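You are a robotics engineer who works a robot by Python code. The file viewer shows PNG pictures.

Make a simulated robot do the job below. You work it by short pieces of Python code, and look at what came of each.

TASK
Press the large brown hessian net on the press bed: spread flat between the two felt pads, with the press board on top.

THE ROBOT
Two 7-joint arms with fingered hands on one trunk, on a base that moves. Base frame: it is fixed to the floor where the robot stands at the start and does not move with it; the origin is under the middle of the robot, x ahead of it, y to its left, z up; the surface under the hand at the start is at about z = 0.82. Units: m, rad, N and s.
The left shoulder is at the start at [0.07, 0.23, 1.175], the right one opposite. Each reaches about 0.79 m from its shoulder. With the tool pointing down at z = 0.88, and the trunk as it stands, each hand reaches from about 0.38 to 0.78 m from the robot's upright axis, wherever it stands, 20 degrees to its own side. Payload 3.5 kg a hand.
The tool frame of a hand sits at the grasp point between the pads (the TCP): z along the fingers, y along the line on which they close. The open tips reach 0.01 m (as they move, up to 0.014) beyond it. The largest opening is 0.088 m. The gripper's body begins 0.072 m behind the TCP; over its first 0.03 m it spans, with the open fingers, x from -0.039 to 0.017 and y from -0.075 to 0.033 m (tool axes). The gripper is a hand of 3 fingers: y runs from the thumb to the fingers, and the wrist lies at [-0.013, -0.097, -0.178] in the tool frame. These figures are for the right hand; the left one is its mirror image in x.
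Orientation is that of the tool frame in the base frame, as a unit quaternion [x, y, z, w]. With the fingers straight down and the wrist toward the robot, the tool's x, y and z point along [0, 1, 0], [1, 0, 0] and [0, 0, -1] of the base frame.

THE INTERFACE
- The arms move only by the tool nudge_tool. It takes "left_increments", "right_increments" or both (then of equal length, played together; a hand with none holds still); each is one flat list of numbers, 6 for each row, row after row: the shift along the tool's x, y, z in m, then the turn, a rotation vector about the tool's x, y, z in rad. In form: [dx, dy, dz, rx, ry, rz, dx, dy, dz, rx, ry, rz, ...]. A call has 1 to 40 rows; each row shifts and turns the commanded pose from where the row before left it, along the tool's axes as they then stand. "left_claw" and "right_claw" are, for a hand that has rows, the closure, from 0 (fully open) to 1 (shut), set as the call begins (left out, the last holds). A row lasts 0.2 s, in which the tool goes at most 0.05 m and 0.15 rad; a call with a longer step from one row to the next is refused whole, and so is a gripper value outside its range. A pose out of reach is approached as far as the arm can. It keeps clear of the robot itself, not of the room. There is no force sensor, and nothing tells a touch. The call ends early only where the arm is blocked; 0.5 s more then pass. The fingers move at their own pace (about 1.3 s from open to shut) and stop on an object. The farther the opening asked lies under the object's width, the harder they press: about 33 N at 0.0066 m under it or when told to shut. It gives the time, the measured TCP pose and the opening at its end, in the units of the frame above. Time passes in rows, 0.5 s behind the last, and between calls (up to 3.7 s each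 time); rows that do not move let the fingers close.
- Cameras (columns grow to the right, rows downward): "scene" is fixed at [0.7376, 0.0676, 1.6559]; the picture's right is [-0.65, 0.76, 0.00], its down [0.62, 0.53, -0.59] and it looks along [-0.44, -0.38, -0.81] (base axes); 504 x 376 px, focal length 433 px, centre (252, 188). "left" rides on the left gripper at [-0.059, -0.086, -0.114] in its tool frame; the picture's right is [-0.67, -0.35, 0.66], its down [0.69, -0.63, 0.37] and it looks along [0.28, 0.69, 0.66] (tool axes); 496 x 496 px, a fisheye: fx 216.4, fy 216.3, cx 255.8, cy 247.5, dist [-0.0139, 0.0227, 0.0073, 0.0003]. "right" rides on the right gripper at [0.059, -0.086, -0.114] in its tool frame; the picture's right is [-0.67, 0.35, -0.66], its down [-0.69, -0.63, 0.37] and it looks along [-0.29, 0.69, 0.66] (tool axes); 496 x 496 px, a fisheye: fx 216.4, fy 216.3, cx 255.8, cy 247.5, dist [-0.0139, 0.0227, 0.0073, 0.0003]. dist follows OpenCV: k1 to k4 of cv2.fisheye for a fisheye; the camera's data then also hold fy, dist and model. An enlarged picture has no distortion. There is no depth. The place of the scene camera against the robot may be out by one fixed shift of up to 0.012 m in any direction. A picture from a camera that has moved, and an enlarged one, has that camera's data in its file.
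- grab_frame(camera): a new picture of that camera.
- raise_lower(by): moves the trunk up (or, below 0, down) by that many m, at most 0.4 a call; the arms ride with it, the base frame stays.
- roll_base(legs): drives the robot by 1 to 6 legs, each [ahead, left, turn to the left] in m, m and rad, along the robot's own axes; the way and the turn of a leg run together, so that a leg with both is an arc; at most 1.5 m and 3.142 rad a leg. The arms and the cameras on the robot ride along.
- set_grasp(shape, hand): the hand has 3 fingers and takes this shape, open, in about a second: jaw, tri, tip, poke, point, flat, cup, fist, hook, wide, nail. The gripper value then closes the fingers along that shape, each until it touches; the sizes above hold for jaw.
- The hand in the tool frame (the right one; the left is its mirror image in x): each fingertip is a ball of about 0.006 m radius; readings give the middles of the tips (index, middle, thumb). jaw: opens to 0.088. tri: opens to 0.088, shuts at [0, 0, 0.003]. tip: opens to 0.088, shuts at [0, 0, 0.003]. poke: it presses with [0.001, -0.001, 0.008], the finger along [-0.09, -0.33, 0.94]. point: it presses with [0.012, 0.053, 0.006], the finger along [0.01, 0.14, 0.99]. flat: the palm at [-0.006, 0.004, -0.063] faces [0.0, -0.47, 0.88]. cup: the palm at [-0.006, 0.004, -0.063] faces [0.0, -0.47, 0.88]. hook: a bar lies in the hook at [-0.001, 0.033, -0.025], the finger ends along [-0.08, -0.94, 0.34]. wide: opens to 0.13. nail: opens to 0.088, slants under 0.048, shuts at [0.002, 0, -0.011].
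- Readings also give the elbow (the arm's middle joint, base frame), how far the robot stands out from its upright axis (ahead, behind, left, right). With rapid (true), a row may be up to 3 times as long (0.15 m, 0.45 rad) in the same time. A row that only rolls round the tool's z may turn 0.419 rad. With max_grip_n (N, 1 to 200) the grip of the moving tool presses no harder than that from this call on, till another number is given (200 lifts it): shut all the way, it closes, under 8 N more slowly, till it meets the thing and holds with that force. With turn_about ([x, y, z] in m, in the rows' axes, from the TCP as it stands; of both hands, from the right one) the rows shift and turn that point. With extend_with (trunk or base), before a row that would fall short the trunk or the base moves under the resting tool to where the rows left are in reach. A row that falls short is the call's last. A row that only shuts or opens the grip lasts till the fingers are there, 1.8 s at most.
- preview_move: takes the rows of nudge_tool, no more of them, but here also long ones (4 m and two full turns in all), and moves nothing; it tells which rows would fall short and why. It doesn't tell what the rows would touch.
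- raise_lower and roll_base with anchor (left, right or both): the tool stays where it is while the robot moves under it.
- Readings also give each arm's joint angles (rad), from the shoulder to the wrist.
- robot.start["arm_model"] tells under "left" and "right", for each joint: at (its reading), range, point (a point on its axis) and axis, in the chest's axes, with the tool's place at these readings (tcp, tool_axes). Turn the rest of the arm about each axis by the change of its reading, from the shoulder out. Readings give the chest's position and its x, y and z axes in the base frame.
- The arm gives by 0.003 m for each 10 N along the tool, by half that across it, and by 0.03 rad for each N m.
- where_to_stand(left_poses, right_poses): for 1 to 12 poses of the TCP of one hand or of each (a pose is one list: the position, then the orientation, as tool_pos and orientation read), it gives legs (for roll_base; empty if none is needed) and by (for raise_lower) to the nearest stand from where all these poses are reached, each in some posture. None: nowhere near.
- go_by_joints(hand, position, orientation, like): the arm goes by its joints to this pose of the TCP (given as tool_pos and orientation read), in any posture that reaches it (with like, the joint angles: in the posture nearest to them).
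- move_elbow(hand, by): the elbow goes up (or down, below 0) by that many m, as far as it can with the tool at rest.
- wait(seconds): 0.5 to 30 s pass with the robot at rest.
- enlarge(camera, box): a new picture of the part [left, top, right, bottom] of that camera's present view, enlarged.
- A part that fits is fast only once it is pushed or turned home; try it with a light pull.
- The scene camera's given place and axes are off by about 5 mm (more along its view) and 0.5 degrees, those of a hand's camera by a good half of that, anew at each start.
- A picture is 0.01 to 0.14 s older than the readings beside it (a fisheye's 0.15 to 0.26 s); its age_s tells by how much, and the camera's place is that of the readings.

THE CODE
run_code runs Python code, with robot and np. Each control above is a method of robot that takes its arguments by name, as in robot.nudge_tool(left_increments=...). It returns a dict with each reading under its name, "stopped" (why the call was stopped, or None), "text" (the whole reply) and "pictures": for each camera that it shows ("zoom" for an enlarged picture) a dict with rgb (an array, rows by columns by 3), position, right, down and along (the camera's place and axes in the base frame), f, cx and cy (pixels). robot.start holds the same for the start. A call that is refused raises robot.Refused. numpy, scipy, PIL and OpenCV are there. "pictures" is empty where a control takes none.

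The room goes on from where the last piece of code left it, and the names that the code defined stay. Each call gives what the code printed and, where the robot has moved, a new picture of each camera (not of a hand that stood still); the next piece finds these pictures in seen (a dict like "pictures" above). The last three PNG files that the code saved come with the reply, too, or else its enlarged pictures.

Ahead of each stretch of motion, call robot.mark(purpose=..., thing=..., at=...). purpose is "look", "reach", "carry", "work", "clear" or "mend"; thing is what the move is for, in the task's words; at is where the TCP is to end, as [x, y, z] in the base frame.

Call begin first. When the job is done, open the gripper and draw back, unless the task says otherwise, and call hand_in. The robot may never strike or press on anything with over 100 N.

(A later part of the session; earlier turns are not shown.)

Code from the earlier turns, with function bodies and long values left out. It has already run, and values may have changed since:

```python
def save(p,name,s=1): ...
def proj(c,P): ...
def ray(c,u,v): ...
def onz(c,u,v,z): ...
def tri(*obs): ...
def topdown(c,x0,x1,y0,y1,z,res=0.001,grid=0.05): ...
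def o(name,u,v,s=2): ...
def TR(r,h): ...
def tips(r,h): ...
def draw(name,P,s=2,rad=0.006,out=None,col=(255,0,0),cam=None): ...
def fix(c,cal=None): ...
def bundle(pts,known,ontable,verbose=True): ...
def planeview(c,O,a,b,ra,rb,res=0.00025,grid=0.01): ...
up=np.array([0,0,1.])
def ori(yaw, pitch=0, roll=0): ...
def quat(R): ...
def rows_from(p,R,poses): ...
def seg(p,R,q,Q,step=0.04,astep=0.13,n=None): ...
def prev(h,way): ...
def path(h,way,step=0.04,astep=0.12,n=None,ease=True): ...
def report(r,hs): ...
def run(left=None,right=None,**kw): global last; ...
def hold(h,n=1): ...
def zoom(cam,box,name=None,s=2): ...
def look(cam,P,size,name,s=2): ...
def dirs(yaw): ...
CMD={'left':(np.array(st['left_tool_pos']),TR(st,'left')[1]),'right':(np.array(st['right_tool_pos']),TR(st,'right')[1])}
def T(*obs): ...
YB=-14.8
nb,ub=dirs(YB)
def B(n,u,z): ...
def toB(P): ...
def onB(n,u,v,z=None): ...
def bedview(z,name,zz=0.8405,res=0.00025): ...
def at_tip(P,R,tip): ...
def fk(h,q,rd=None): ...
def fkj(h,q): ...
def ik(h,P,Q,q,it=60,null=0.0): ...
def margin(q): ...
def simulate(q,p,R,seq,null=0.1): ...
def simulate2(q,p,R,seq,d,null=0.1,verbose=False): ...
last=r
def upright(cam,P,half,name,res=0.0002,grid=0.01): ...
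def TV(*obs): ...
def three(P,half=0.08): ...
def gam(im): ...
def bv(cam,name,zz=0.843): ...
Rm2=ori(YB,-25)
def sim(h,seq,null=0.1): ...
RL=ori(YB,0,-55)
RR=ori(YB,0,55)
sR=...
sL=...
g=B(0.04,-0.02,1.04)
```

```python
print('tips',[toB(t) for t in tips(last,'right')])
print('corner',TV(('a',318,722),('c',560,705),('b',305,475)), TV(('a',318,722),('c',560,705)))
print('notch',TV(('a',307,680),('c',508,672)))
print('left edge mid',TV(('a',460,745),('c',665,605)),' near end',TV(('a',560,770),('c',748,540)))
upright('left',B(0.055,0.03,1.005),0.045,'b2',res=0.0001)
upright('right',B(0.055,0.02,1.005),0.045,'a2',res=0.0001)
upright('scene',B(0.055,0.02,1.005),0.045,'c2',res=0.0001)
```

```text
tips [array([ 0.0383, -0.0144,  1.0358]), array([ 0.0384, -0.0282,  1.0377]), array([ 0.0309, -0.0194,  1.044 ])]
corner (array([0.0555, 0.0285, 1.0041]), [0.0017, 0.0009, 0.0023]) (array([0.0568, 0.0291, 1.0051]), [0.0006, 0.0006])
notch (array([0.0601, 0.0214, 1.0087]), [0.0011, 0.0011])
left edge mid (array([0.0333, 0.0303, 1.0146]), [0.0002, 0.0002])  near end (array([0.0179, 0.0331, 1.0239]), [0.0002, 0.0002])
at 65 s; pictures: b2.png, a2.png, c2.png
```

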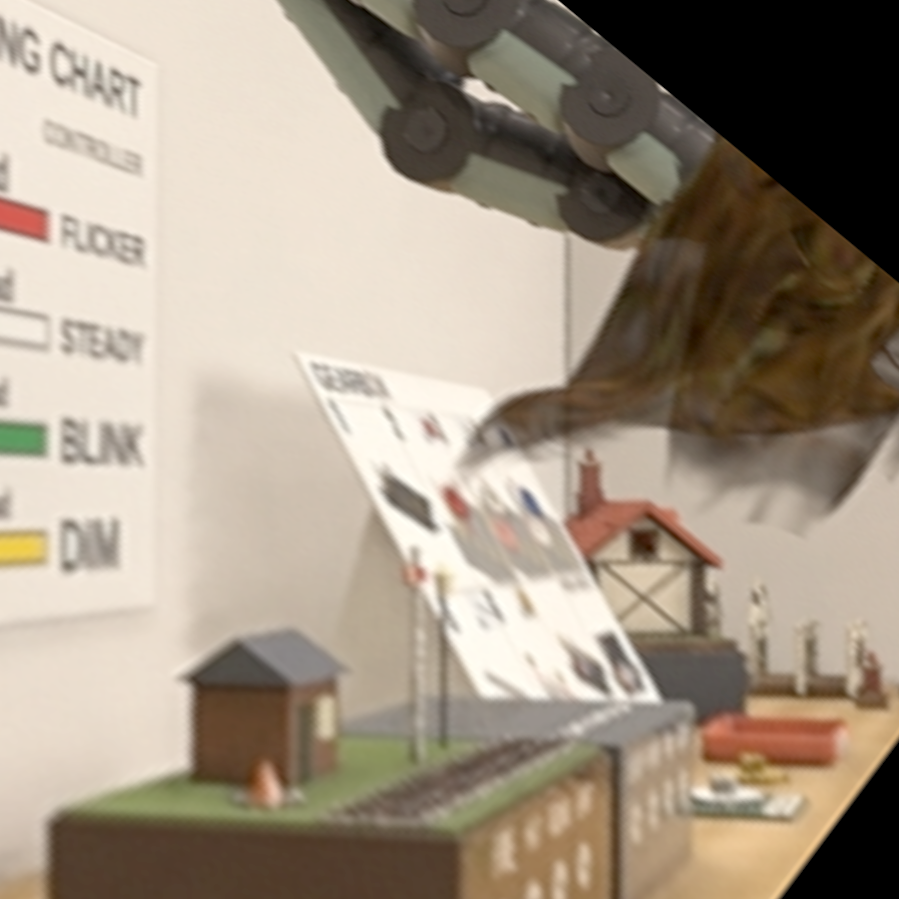

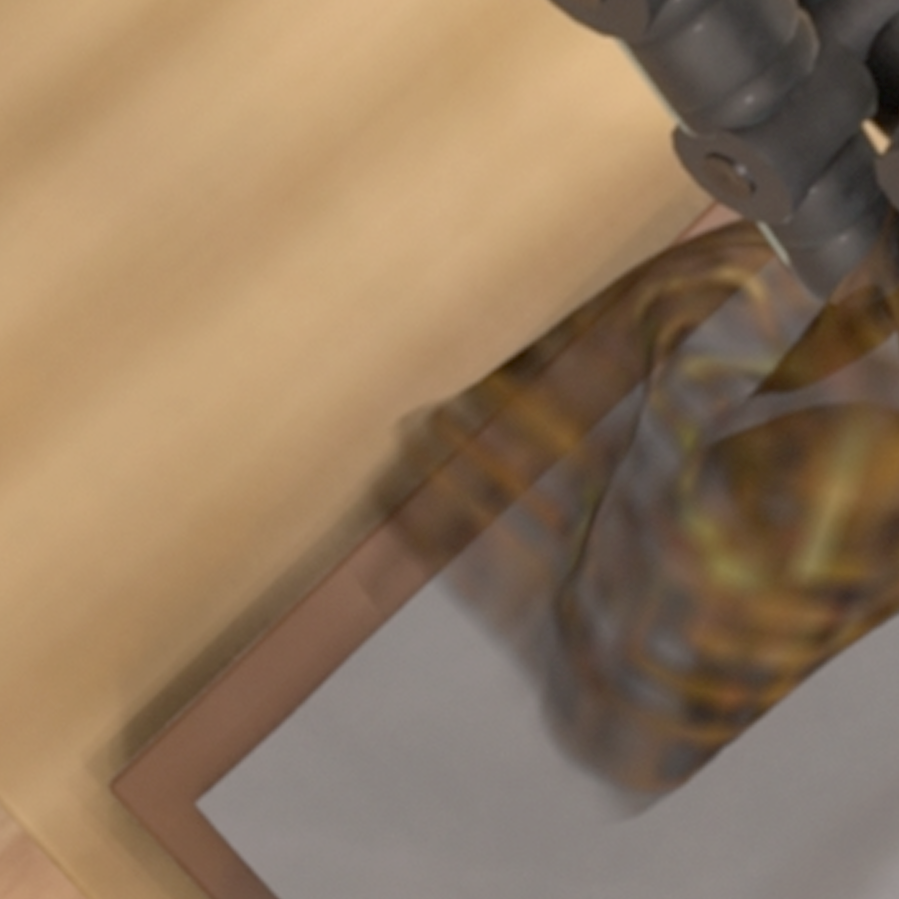

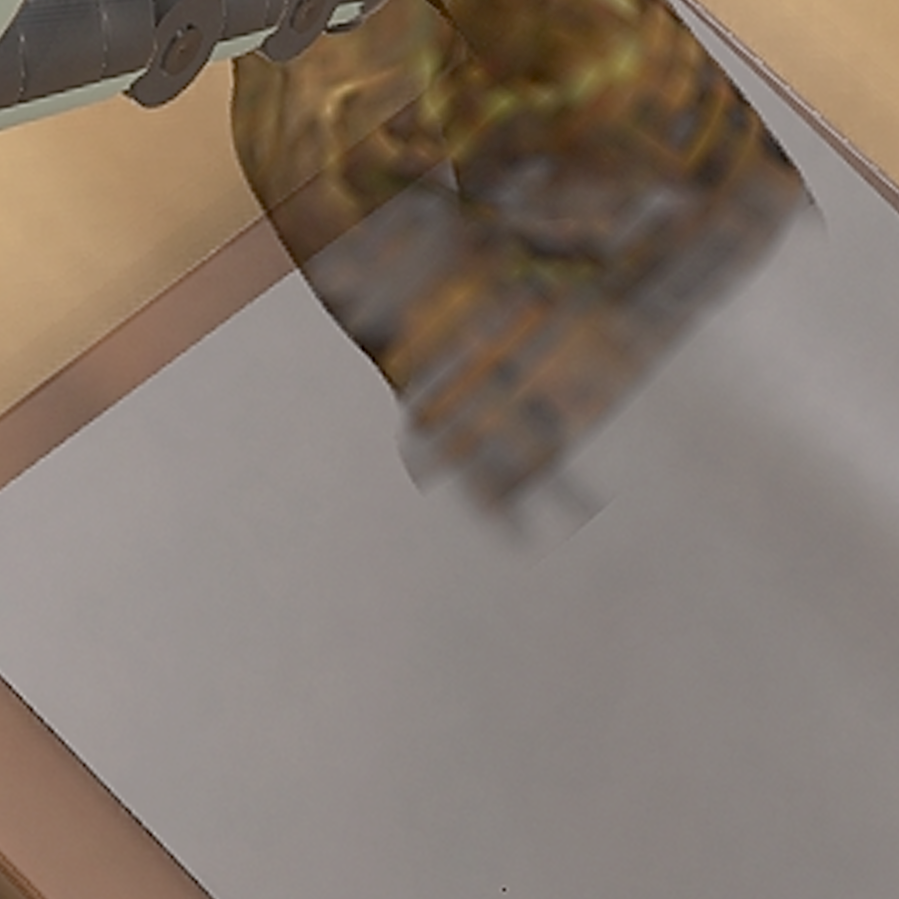

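```python
def frame(z,y):
    z=z[0]*nb+z[1]*ub+z[2]*up; z/=np.linalg.norm(z); y=y[0]*nb+y[1]*ub+y[2]*up; y-=z*(y@z); y/=np.linalg.norm(y); return np.stack([np.cross(y,z),y,z],1)
for dn,du in ((0,0),(-0.04,0.02)):
  for zz,yy in (((0,-1,-0.2),(0.25,0,-1)),((0.3,-1,-0.1),(0.25,0,-1)),((0,-1,-0.2),(0.7,0,-0.7))):
    RT=frame(zz,yy); P=B(0.050+dn,0.019+du,1.008); print(dn,zz,yy)
    s=[('mid',B(0.05,0.15,0.97),ori(YB-20,0,-45)),('pre',P-RT[:,2]*0.05,RT),('c1',P,RT),('hang',B(0.02,0.05,1.04),ori(YB,0,-55)),('spread',B(-0.05,0.06,0.96),ori(YB,0,-50)),('lay',B(0.045,0.06,0.853),ori(YB,0,-45))]
    sim('left',s); print(prev('left',[x[1:] for x in s]).split('\n')[0])
```

```text
0 (0, -1, -0.2) (0.25, 0, -1)
  left mid     [ 2.02  0.63 -2.33  1.31 -2.24 -0.7  -0.76] m 0.01 err 0.0 elb [0.25 0.28 1.26] wr [0.46 0.16 1.09]
  left pre     [ 2.25  0.4  -2.49  1.3  -2.27 -0.88  1.21] m 0.06 err 0.0 elb [0.24 0.19 1.3 ] wr [0.44 0.08 1.14]
  left c1      [ 2.24  0.31 -2.44  1.26 -2.3  -0.8   1.25] m 0.1 err 0.0 elb [0.24 0.17 1.29] wr [0.43 0.03 1.13]
  left hang    [ 1.92  0.8  -1.8   1.79 -2.74  0.19 -0.57] m 0.12 err 0.0 elb [0.24 0.32 1.25] wr [0.35 0.08 1.13]
  left spread  [ 1.58  0.86 -1.6   2.04 -2.86  0.54 -0.94] m 0.0 err 0.0047 elb [0.24 0.37 1.16] wr [0.28 0.1  1.06]
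  left lay     [ 1.46  0.57 -1.66  1.45 -2.62  0.27 -1.21] m 0.02 err 0.0 elb [0.26 0.3  1.1 ] wr [0.37 0.07 0.97]
every row is in reach
0 (0.3, -1, -0.1) (0.25, 0, -1)
  left mid     [ 2.02  0.63 -2.33  1.31 -2.24 -0.7  -0.76] m 0.01 err 0.0 elb [0.25 0.28 1.26] wr [0.46 0.16 1.09]
  left pre     [ 2.27  0.53 -2.4   1.63 -2.02 -0.44  0.87] m 0.17 err 0.0 elb [0.23 0.23 1.32] wr [0.38 0.09 1.12]
  left c1      [ 2.25  0.4  -2.35  1.52 -2.04 -0.41  0.95] m 0.2 err 0.0 elb [0.23 0.19 1.31] wr [0.38 0.04 1.12]
  left hang    [ 1.9   0.8  -1.77  1.79 -2.64  0.2  -0.69] m 0.22 err 0.0 elb [0.25 0.32 1.24] wr [0.35 0.08 1.13]
  left spread  [ 1.56  0.87 -1.59  2.04 -2.86  0.55 -0.96] m 0.0 err 0.0003 elb [0.24 0.37 1.16] wr [0.28 0.1  1.06]
  left lay     [ 1.46  0.57 -1.66  1.45 -2.61  0.27 -1.23] m 0.03 err 0.0 elb [0.26 0.3  1.1 ] wr [0.37 0.07 0.97]
every row is in reach
0 (0, -1, -0.2) (0.7, 0, -0.7)
  left mid     [ 2.02  0.63 -2.33  1.31 -2.24 -0.7  -0.76] m 0.01 err 0.0 elb [0.25 0.28 1.26] wr [0.46 0.16 1.09]
  left pre     [ 2.15  0.58 -2.29  1.53 -2.03 -0.41  0.11] m 0.23 err 0.0 elb [0.24 0.25 1.29] wr [0.4  0.09 1.11]
  left c1      [ 2.11  0.5  -2.2   1.5  -2.01 -0.29  0.05] m 0.32 err 0.0 elb [0.25 0.23 1.28] wr [0.39 0.05 1.1 ]
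  left hang    [ 1.85  0.81 -1.71  1.79 -2.48  0.24 -0.9 ] m 0.38 err 0.0 elb [0.25 0.33 1.23] wr [0.35 0.08 1.13]
  left spread  [ 1.51  0.86 -1.53  2.04 -2.81  0.57 -1.07] m 0.05 err 0.0 elb [0.24 0.37 1.15] wr [0.28 0.1  1.06]
  left lay     [ 1.44  0.57 -1.62  1.45 -2.55  0.29 -1.32] m 0.08 err 0.0 elb [0.26 0.3  1.09] wr [0.37 0.07 0.97]
every row is in reach
-0.04 (0, -1, -0.2) (0.25, 0, -1)
  left mid     [ 2.02  0.63 -2.33  1.31 -2.24 -0.7  -0.76] m 0.01 err 0.0 elb [0.25 0.28 1.26] wr [0.46 0.16 1.09]
  left pre     [ 2.32  0.51 -2.52  1.53 -2.24 -0.79  1.05] m 0.05 err 0.0 elb [0.22 0.22 1.33] wr [0.41 0.11 1.14]
  left c1      [ 2.31  0.42 -2.44  1.51 -2.25 -0.69  1.07] m 0.09 err 0.0 elb [0.23 0.19 1.32] wr [0.4  0.06 1.13]
  left hang    [ 1.92  0.8  -1.8   1.79 -2.71  0.2  -0.6 ] m 0.14 err 0.0 elb [0.25 0.32 1.25] wr [0.35 0.08 1.13]
  left spread  [ 1.57  0.86 -1.6   2.04 -2.86  0.54 -0.94] m 0.0 err 0.0038 elb [0.24 0.37 1.16] wr [0.28 0.1  1.06]
  left lay     [ 1.46  0.57 -1.66  1.45 -2.61  0.27 -1.21] m 0.02 err 0.0 elb [0.26 0.3  1.1 ] wr [0.37 0.07 0.97]
every row is in reach
-0.04 (0.3, -1, -0.1) (0.25, 0, -1)
  left mid     [ 2.02  0.63 -2.33  1.31 -2.24 -0.7  -0.76] m 0.01 err 0.0 elb [0.25 0.28 1.26] wr [0.46 0.16 1.09]
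  left pre     [ 2.28  0.67 -2.37  1.82 -1.97 -0.34  0.66] m 0.19 err 0.0 elb [0.22 0.27 1.33] wr [0.35 0.12 1.12]
  left c1      [ 2.25  0.55 -2.29  1.74 -1.96 -0.28  0.69] m 0.24 err 0.0 elb [0.23 0.23 1.32] wr [0.35 0.07 1.12]
  left hang    [ 1.89  0.8  -1.76  1.79 -2.61  0.21 -0.74] m 0.26 err 0.0 elb [0.25 0.32 1.24] wr [0.35 0.08 1.13]
  left spread  [ 1.56  0.87 -1.58  2.04 -2.85  0.55 -0.98] m 0.01 err 0.0 elb [0.24 0.37 1.16] wr [0.28 0.1  1.06]
  left lay     [ 1.46  0.57 -1.65  1.45 -2.6   0.27 -1.24] m 0.04 err 0.0 elb [0.26 0.3  1.1 ] wr [0.37 0.07 0.97]
every row is in reach
-0.04 (0, -1, -0.2) (0.7, 0, -0.7)
  left mid     [ 2.02  0.63 -2.33  1.31 -2.24 -0.7  -0.76] m 0.01 err 0.0 elb [0.25 0.28 1.26] wr [0.46 0.16 1.09]
  left pre     [ 2.14  0.74 -2.24  1.74 -1.98 -0.3  -0.1 ] m 0.23 err 0.0 elb [0.23 0.29 1.3 ] wr [0.37 0.12 1.11]
  left c1      [ 2.05  0.67 -2.08  1.72 -1.94 -0.12 -0.25] m 0.4 err 0.0 elb [0.25 0.28 1.27] wr [0.36 0.08 1.1 ]
  left hang    [ 1.84  0.81 -1.69  1.79 -2.45  0.25 -0.96] m 0.41 err 0.0 elb [0.25 0.33 1.23] wr [0.35 0.08 1.13]
  left spread  [ 1.5   0.86 -1.51  2.04 -2.79  0.58 -1.09] m 0.07 err 0.0 elb [0.24 0.37 1.14] wr [0.28 0.1  1.06]
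  left lay     [ 1.43  0.57 -1.61  1.45 -2.54  0.29 -1.34] m 0.1 err 0.0 elb [0.26 0.3  1.09] wr [0.37 0.07 0.97]
every row is in reach
at 65 s; pictures: scene
```

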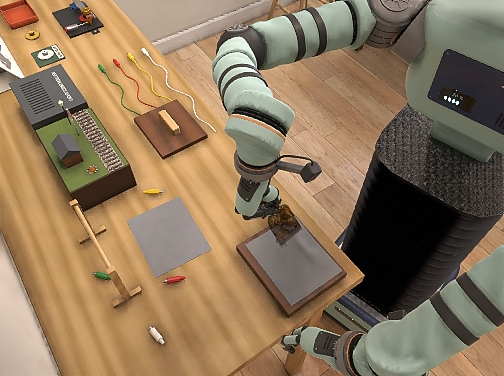

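```python
RT=frame((0.15,-1,-0.2),(0.35,0,-1)); PT=B(0.050,0.020,1.008)
way=[(B(0.06,0.155,0.965),ori(YB-20,0,-45)),(PT-RT[:,2]*0.04,RT)]
print(prev('left',way).split('\n')[0])
robot.mark(purpose='reach',thing='corner of the hessian net',at=[float(v) for v in PT])
r=run(left=path('left',way,step=0.03,astep=0.135),left_claw=0.68)
three(PT,0.06)
```

```text
every row is in reach
t 70.1 stopped None chest [-0.0921, -0.0001, 1.1465]
left pos [ 0.4275 -0.09    1.0147] err [-0.002   0.     -0.0011] rot err [-0.0004  0.0002 -0.0025] w 0.0292
  tips tool [[-0.0053, 0.0201, 0.0027], [0.0088, 0.0203, 0.003], [-0.0002, -0.0207, 0.0026]] 
  tips [[0.4392, -0.0906, 0.9973], [0.4262, -0.0885, 0.9925], [0.4201, -0.0955, 1.0334]] 
  q [2.311, 0.463, -2.442, 1.529, -2.199, -0.539, 0.963] elbow [0.223, 0.2026, 1.3243]
at 70 s; pictures: scene, left, a.png, b.png, c.png
```

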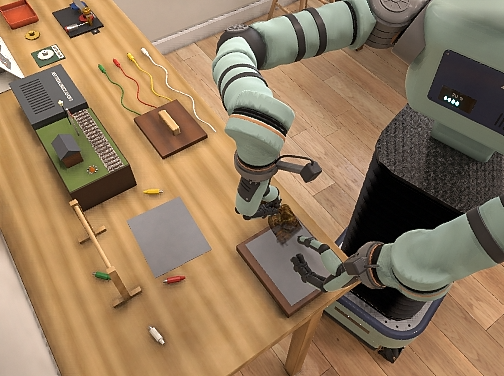

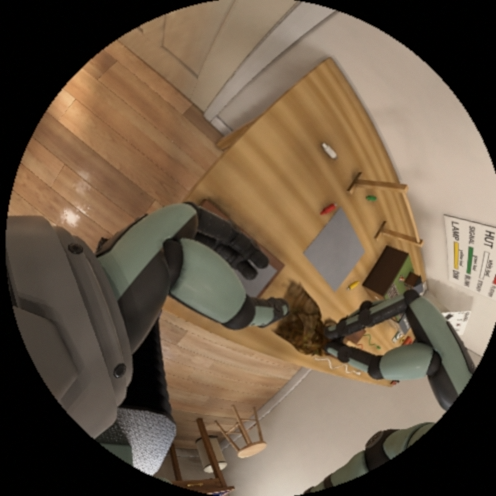

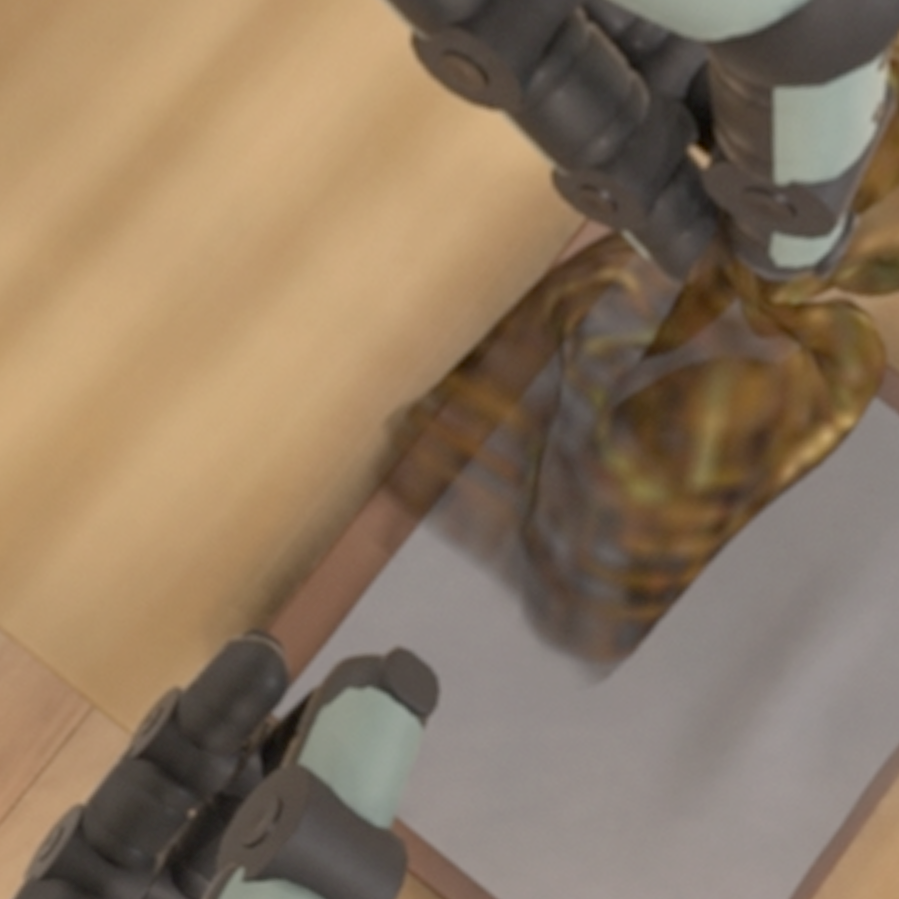

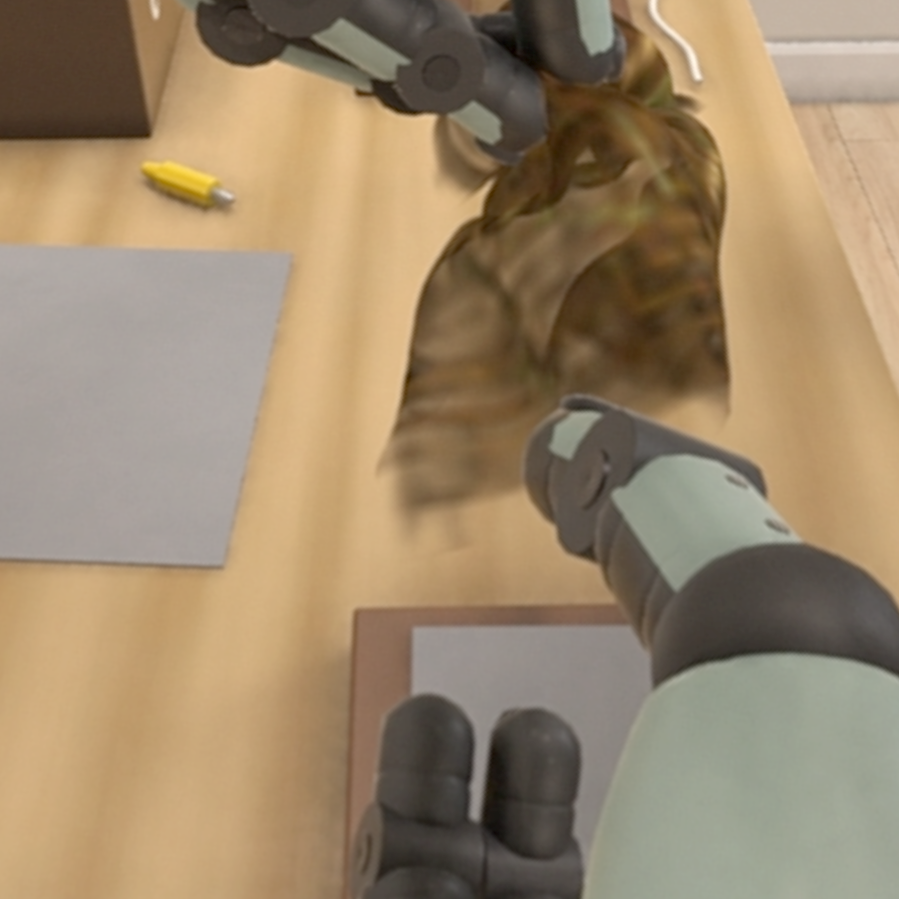

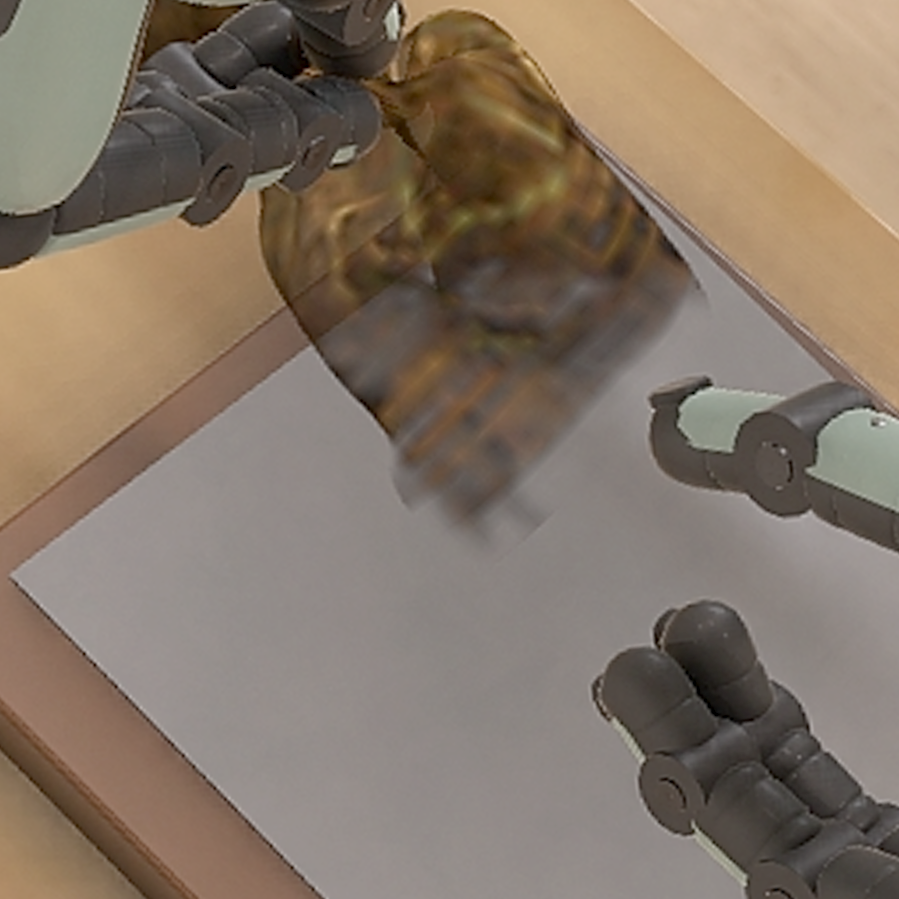

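```python
print('corner',TV(('b',408,515),('c',468,532)),'notch',TV(('b',380,470),('c',408,503),('a',378,465)))
print('tips seen',TV(('b',425,738),('c',648,690),('a',243,680)),TV(('b',533,750),('c',712,640)),'read',[toB(t) for t in tips(last,'left')])
g=B(0.0505,0.0215,1.008)
r=run(left=path('left',[(g,RT)],n=4))
three(PT,0.05)
```

```text
corner (array([0.0557, 0.0299, 1.0058]), [0.0002, 0.0002]) notch (array([0.0585, 0.0251, 1.0092]), [0.0007, 0.0028, 0.0033])
tips seen (array([0.0534, 0.0614, 1.0021]), [0.0003, 0.0006, 0.0004]) (array([0.0411, 0.0617, 1.0001]), [0.0002, 0.0002]) read [array([0.0538, 0.0607, 0.9973]), array([0.0406, 0.0594, 0.9925]), array([0.0365, 0.0511, 1.0334])]
t 71.2 stopped None chest [-0.0921, -0.0004, 1.1465]
left pos [ 0.4243 -0.1273  1.0075] err [-0.0017  0.0004 -0.0005] rot err [ 0.0008 -0.0016 -0.0011] w 0.0292
  tips tool [[-0.0053, 0.0201, 0.0027], [0.0088, 0.0203, 0.003], [-0.0002, -0.0207, 0.0026]] 
  tips [[0.4361, -0.1279, 0.9902], [0.423, -0.1258, 0.9853], [0.4168, -0.1329, 1.0262]] 
  q [2.304, 0.368, -2.416, 1.468, -2.176, -0.506, 0.993] elbow [0.2202, 0.1755, 1.3124]
at 71 s; pictures: scene, left, a.png, b.png, c.png
```

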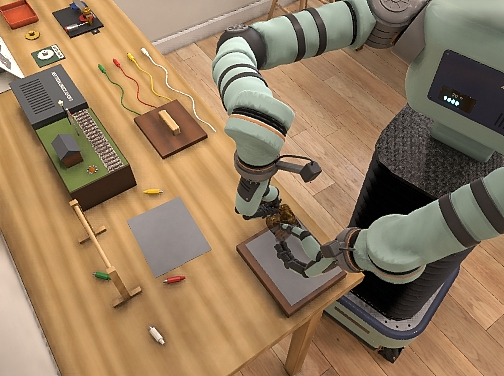

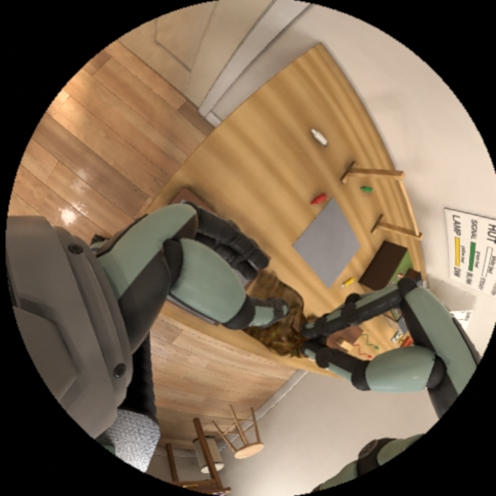

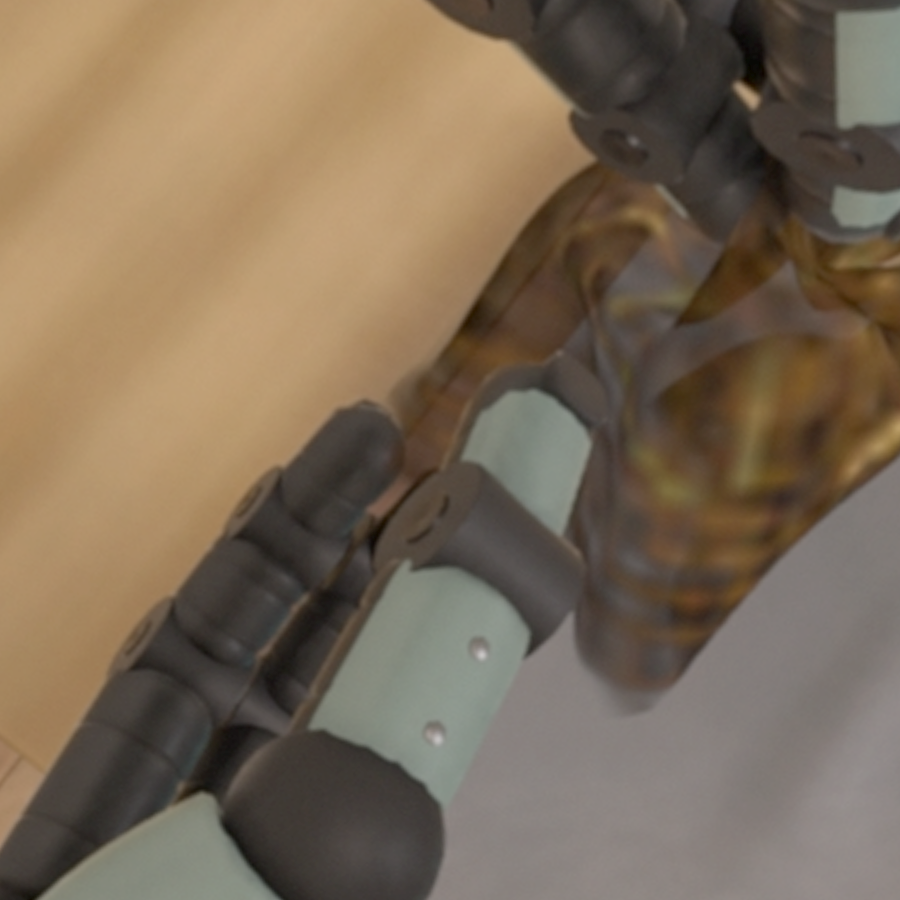

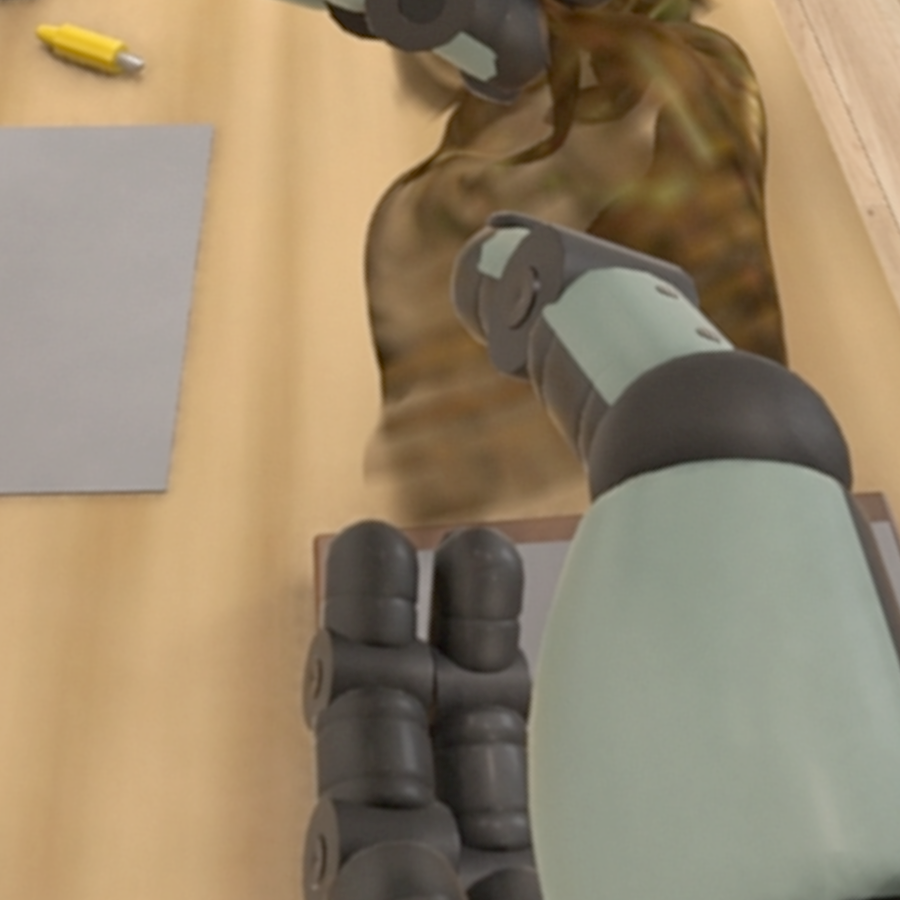

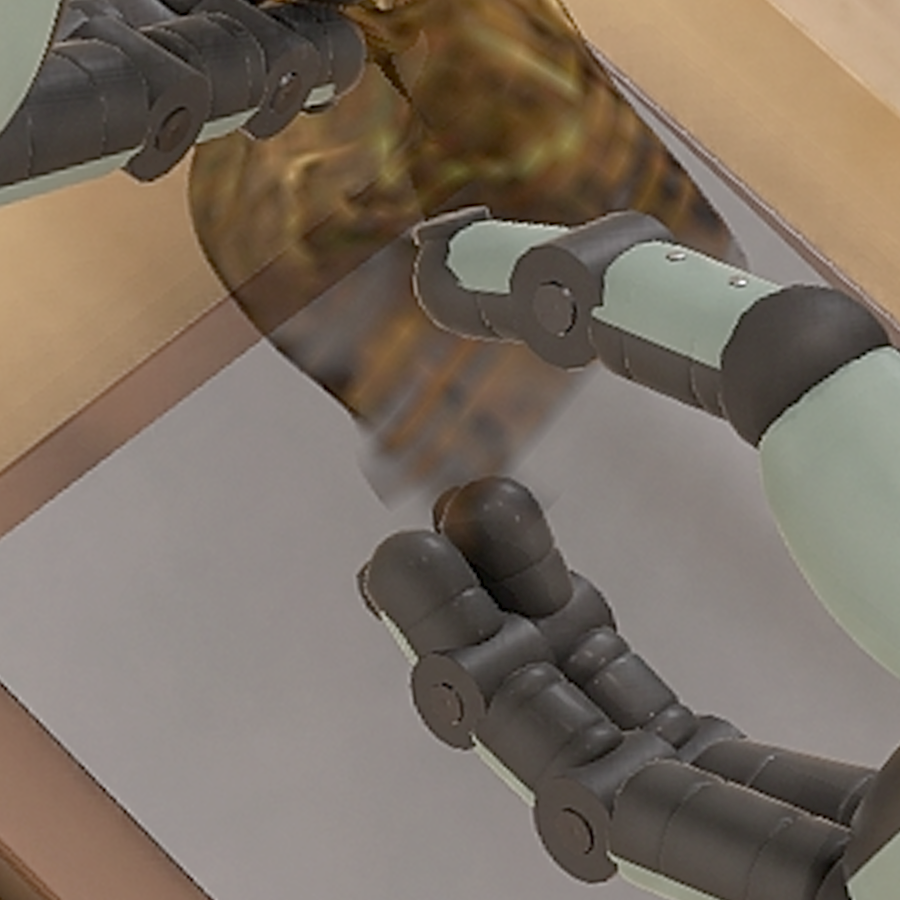

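```python
r=run(left=hold('left',1),left_claw=1.0,max_grip_n=6)
three(PT,0.06)
```

```text
t 72.1 stopped None chest [-0.0921, -0.0004, 1.1465]
left pos [ 0.4245 -0.127   1.0075] err [-0.0015  0.0007 -0.0005] rot err [ 0.0009 -0.0029 -0.0026] w 0.0184
  tips tool [[-0.0055, 0.0142, 0.0028], [0.0096, 0.0139, 0.0026], [-0.0004, -0.0148, 0.0011]] 
  tips [[0.4344, -0.1286, 0.9957], [0.4203, -0.1259, 0.991], [0.4195, -0.1303, 1.0211]] 
  q [2.304, 0.368, -2.414, 1.468, -2.178, -0.506, 0.993] elbow [0.2213, 0.1775, 1.313]
at 74 s; pictures: scene, left, a.png, b.png, c.png
```

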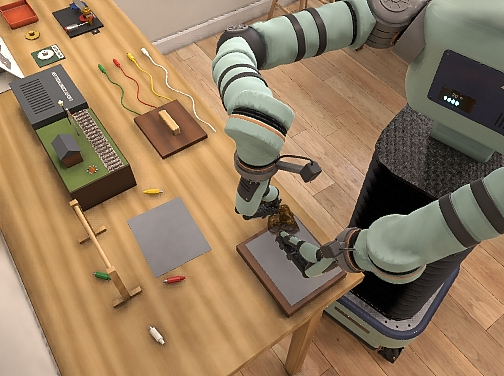

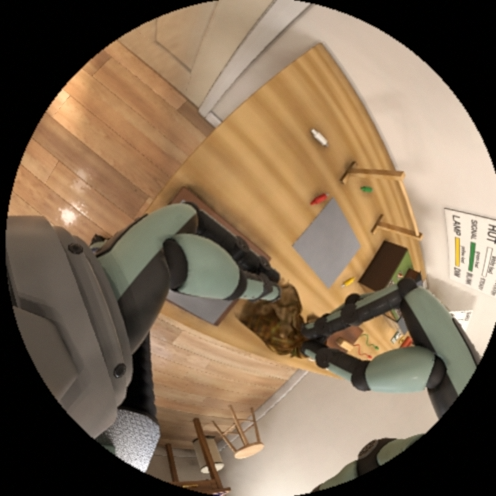

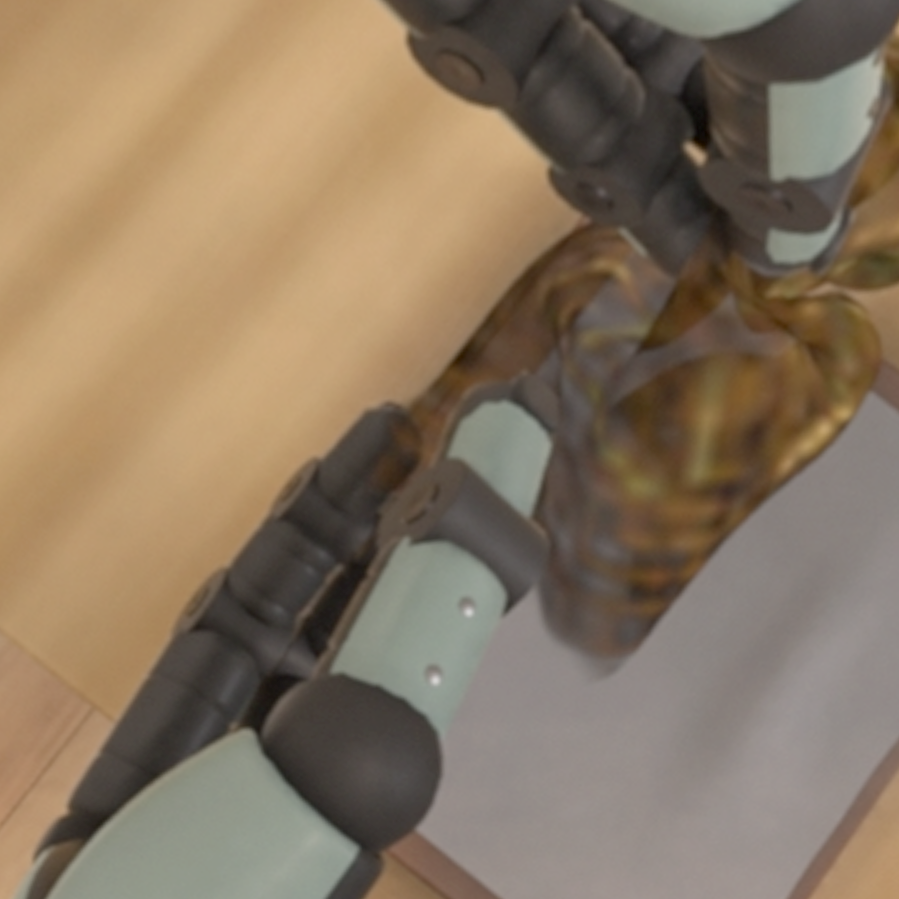

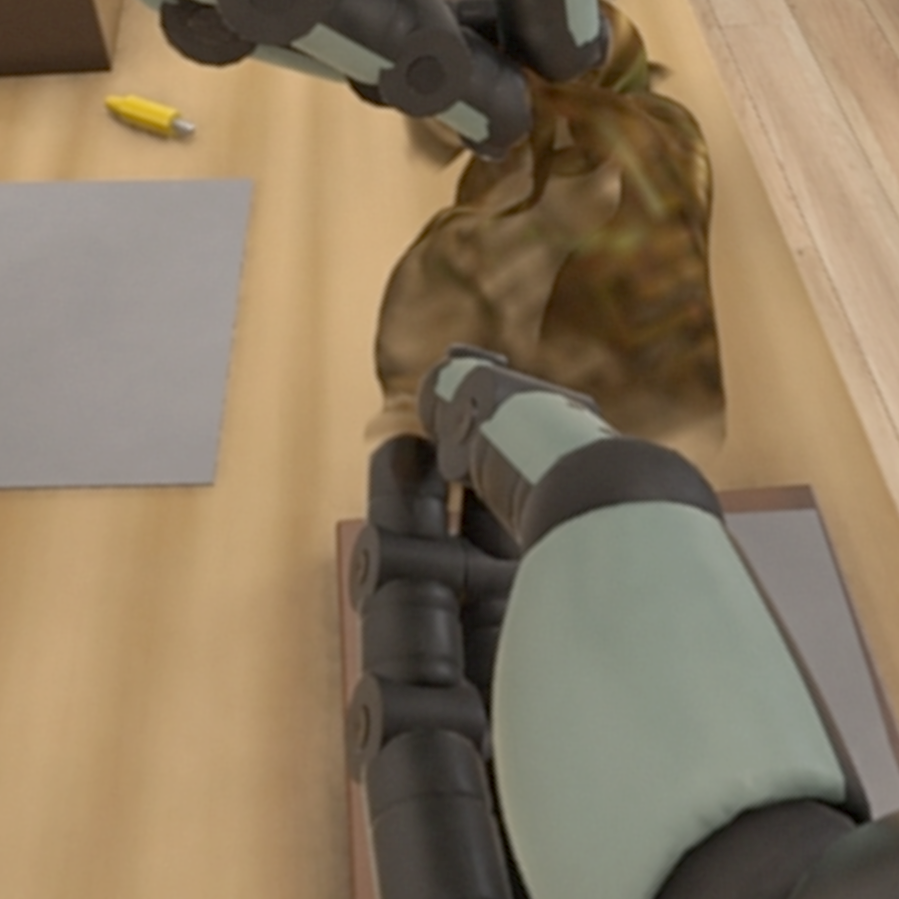

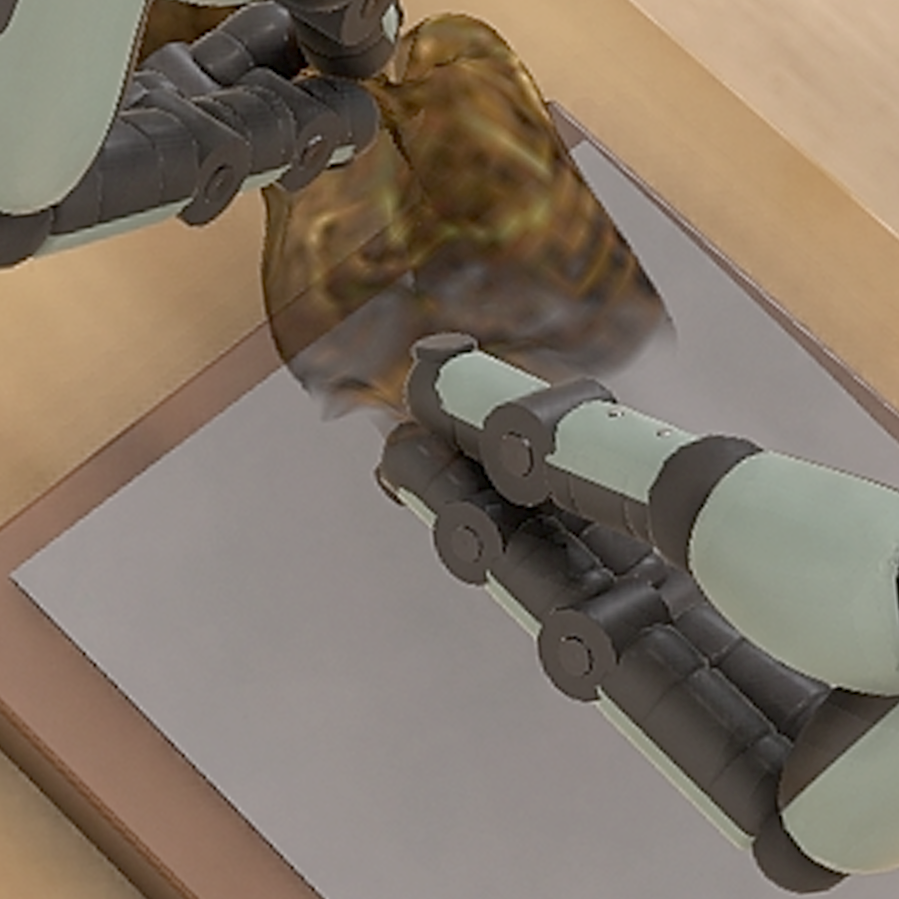

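```python
rd=robot.grab_frame(camera='scene'); print({k:rd.get(k) for k in ('left_gripper_width','left_fingertips')})
rd=robot.preview_move(left_increments=[0.0]*6); print(rd['text'])
```

```text
{'left_gripper_width': None, 'left_fingertips': None}
every row is in reach
left fingertips at the last pose, as now bent (base frame): [[0.431, -0.132, 1.008], [0.415, -0.131, 1.003], [0.423, -0.132, 1.011]]
at 78 s; pictures: scene
```

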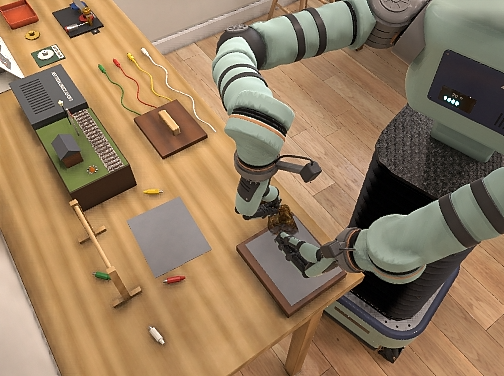

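```python
robot.mark(purpose='work',thing='large brown hessian net',at=[float(v) for v in B(0.02,0.05,1.035)])
g=CMD['left'][0]+ub*0.015+up*0.004
r=run(left=path('left',[(g,RT)],n=2))
three(PT,0.07)
```

```text
t 78.4 stopped None chest [-0.0921, -0.0003, 1.1465]
left pos [ 0.4276 -0.112   1.0115] err [-0.0023  0.0012 -0.0005] rot err [-0.0012 -0.0015  0.0016] w 0.0
  tips tool [[-0.007, 0.0021, 0.0038], [0.0096, 0.0016, 0.0054], [-0.0005, -0.0039, 0.0034]] 
  tips [[0.4344, -0.1166, 1.0111], [0.4187, -0.1154, 1.0058], [0.4263, -0.116, 1.0146]] 
  q [2.309, 0.401, -2.431, 1.482, -2.182, -0.532, 0.991] elbow [0.2227, 0.187, 1.3194]
at 80 s; pictures: scene, left, a.png, b.png, c.png
```

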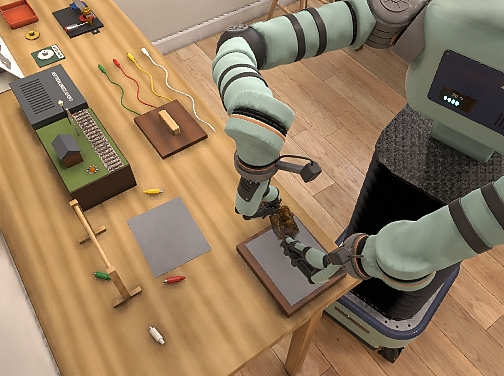

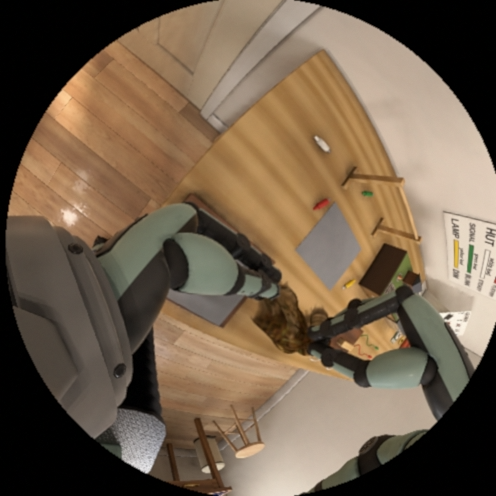

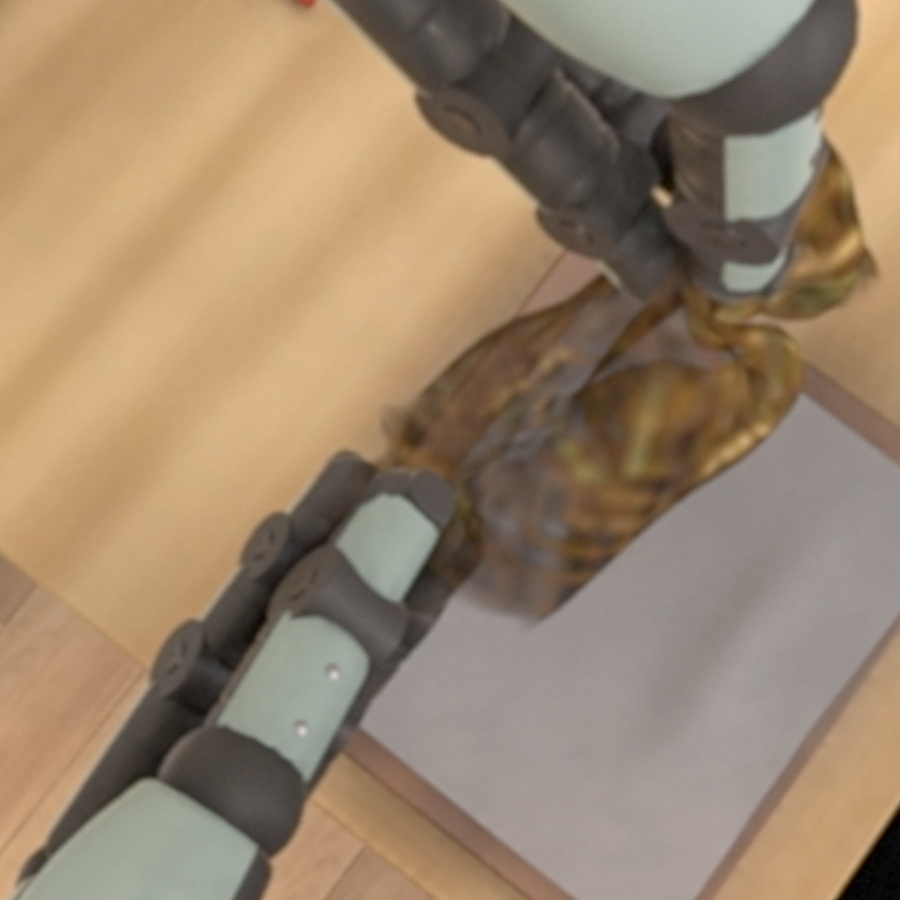

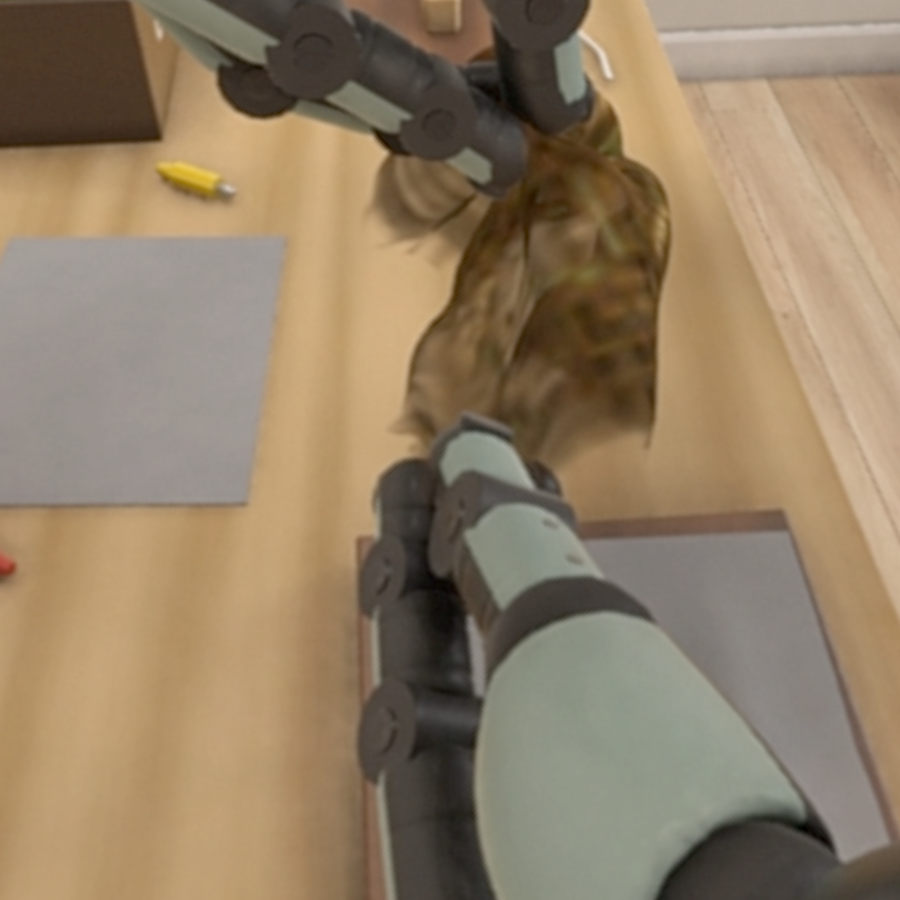

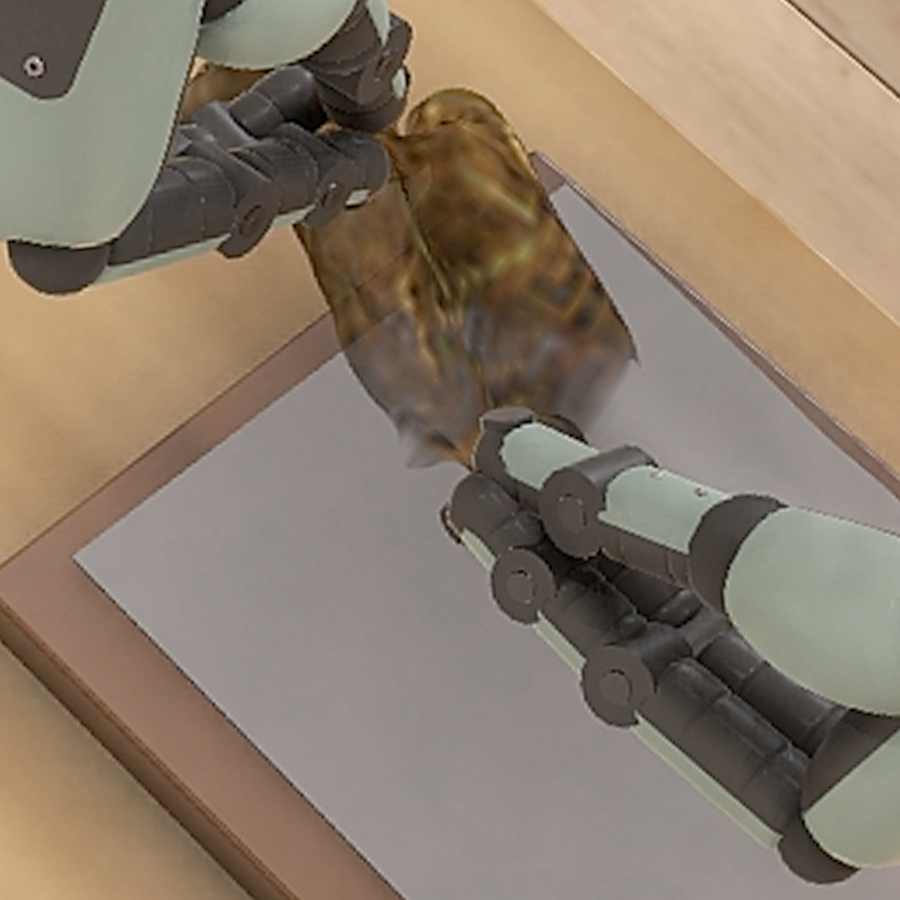

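```python
RL=ori(YB,0,-55); RR=ori(YB,0,55)
wl=[(B(0.03,0.045,1.035),RL)]
wr=[(B(0.05,-0.045,1.055),ori(YB,-28,8)),(B(0.04,-0.085,1.03),ori(YB,-12,32)),(B(0.03,-0.075,0.97),RR)]
pl=hold('left',3)+path('left',wl,astep=0.13); pr=hold('right',3)+path('right',wr,step=0.025,astep=0.13)
print(len(pl),len(pr))
N=max(len(pl),len(pr)); pl+= [pl[-1]]*(N-len(pl)); pr+=[pr[-1]]*(N-len(pr))
t=robot.preview_move(left_increments=rows_from(*CMD['left'],pl),right_increments=rows_from(*CMD['right'],pr))['text']; print(t)
assert t.startswith('every row')
r=run(left=pl,right=pr,right_claw=0.62)
three(CMD['left'][0]-up*0.06,0.10)
```

```text
15 14
every row is in reach
left fingertips at the last pose, as now bent (base frame): [[0.411, -0.106, 1.039], [0.412, -0.098, 1.024], [0.406, -0.102, 1.032]]
right fingertips at the last pose, as now bent (base frame): [[0.384, -0.211, 0.972], [0.381, -0.218, 0.961], [0.373, -0.212, 0.968]]
t 88.1 stopped None chest [-0.0954, -0.0005, 1.1496]
left pos [ 0.4112 -0.0991  1.0351] err [-0.001   0.0007  0.0001] rot err [-0.0012 -0.0053  0.0022] w 0.0
  tips tool [[-0.006, 0.0008, 0.0032], [0.0096, 0.0016, 0.0054], [0.0011, -0.0036, 0.004]] 
  tips [[0.4104, -0.1052, 1.0382], [0.4131, -0.0985, 1.0241], [0.4071, -0.1008, 1.0319]] 
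  q [1.883, 0.775, -1.763, 1.749, -2.627, 0.199, -0.714] elbow [0.2476, 0.3152, 1.24]
right pos [ 0.381  -0.2178  0.9702] err [-0.0006 -0.002   0.0002] rot err [ 0.0041  0.0031 -0.0004] w 0.0325
  tips tool [[0.0057, 0.0229, 0.0031], [-0.0104, 0.0223, 0.0042], [0.0002, -0.023, 0.0014]] 
  tips [[0.4046, -0.2181, 0.973], [0.4019, -0.2259, 0.9592], [0.3591, -0.2107, 0.9697]] 
  q [0.267, 0.564, 0.15, 2.176, 1.333, -1.401, 1.388] elbow [0.0171, -0.3996, 0.8988]
at 90 s; pictures: scene, right, left, a.png, b.png, c.png
```

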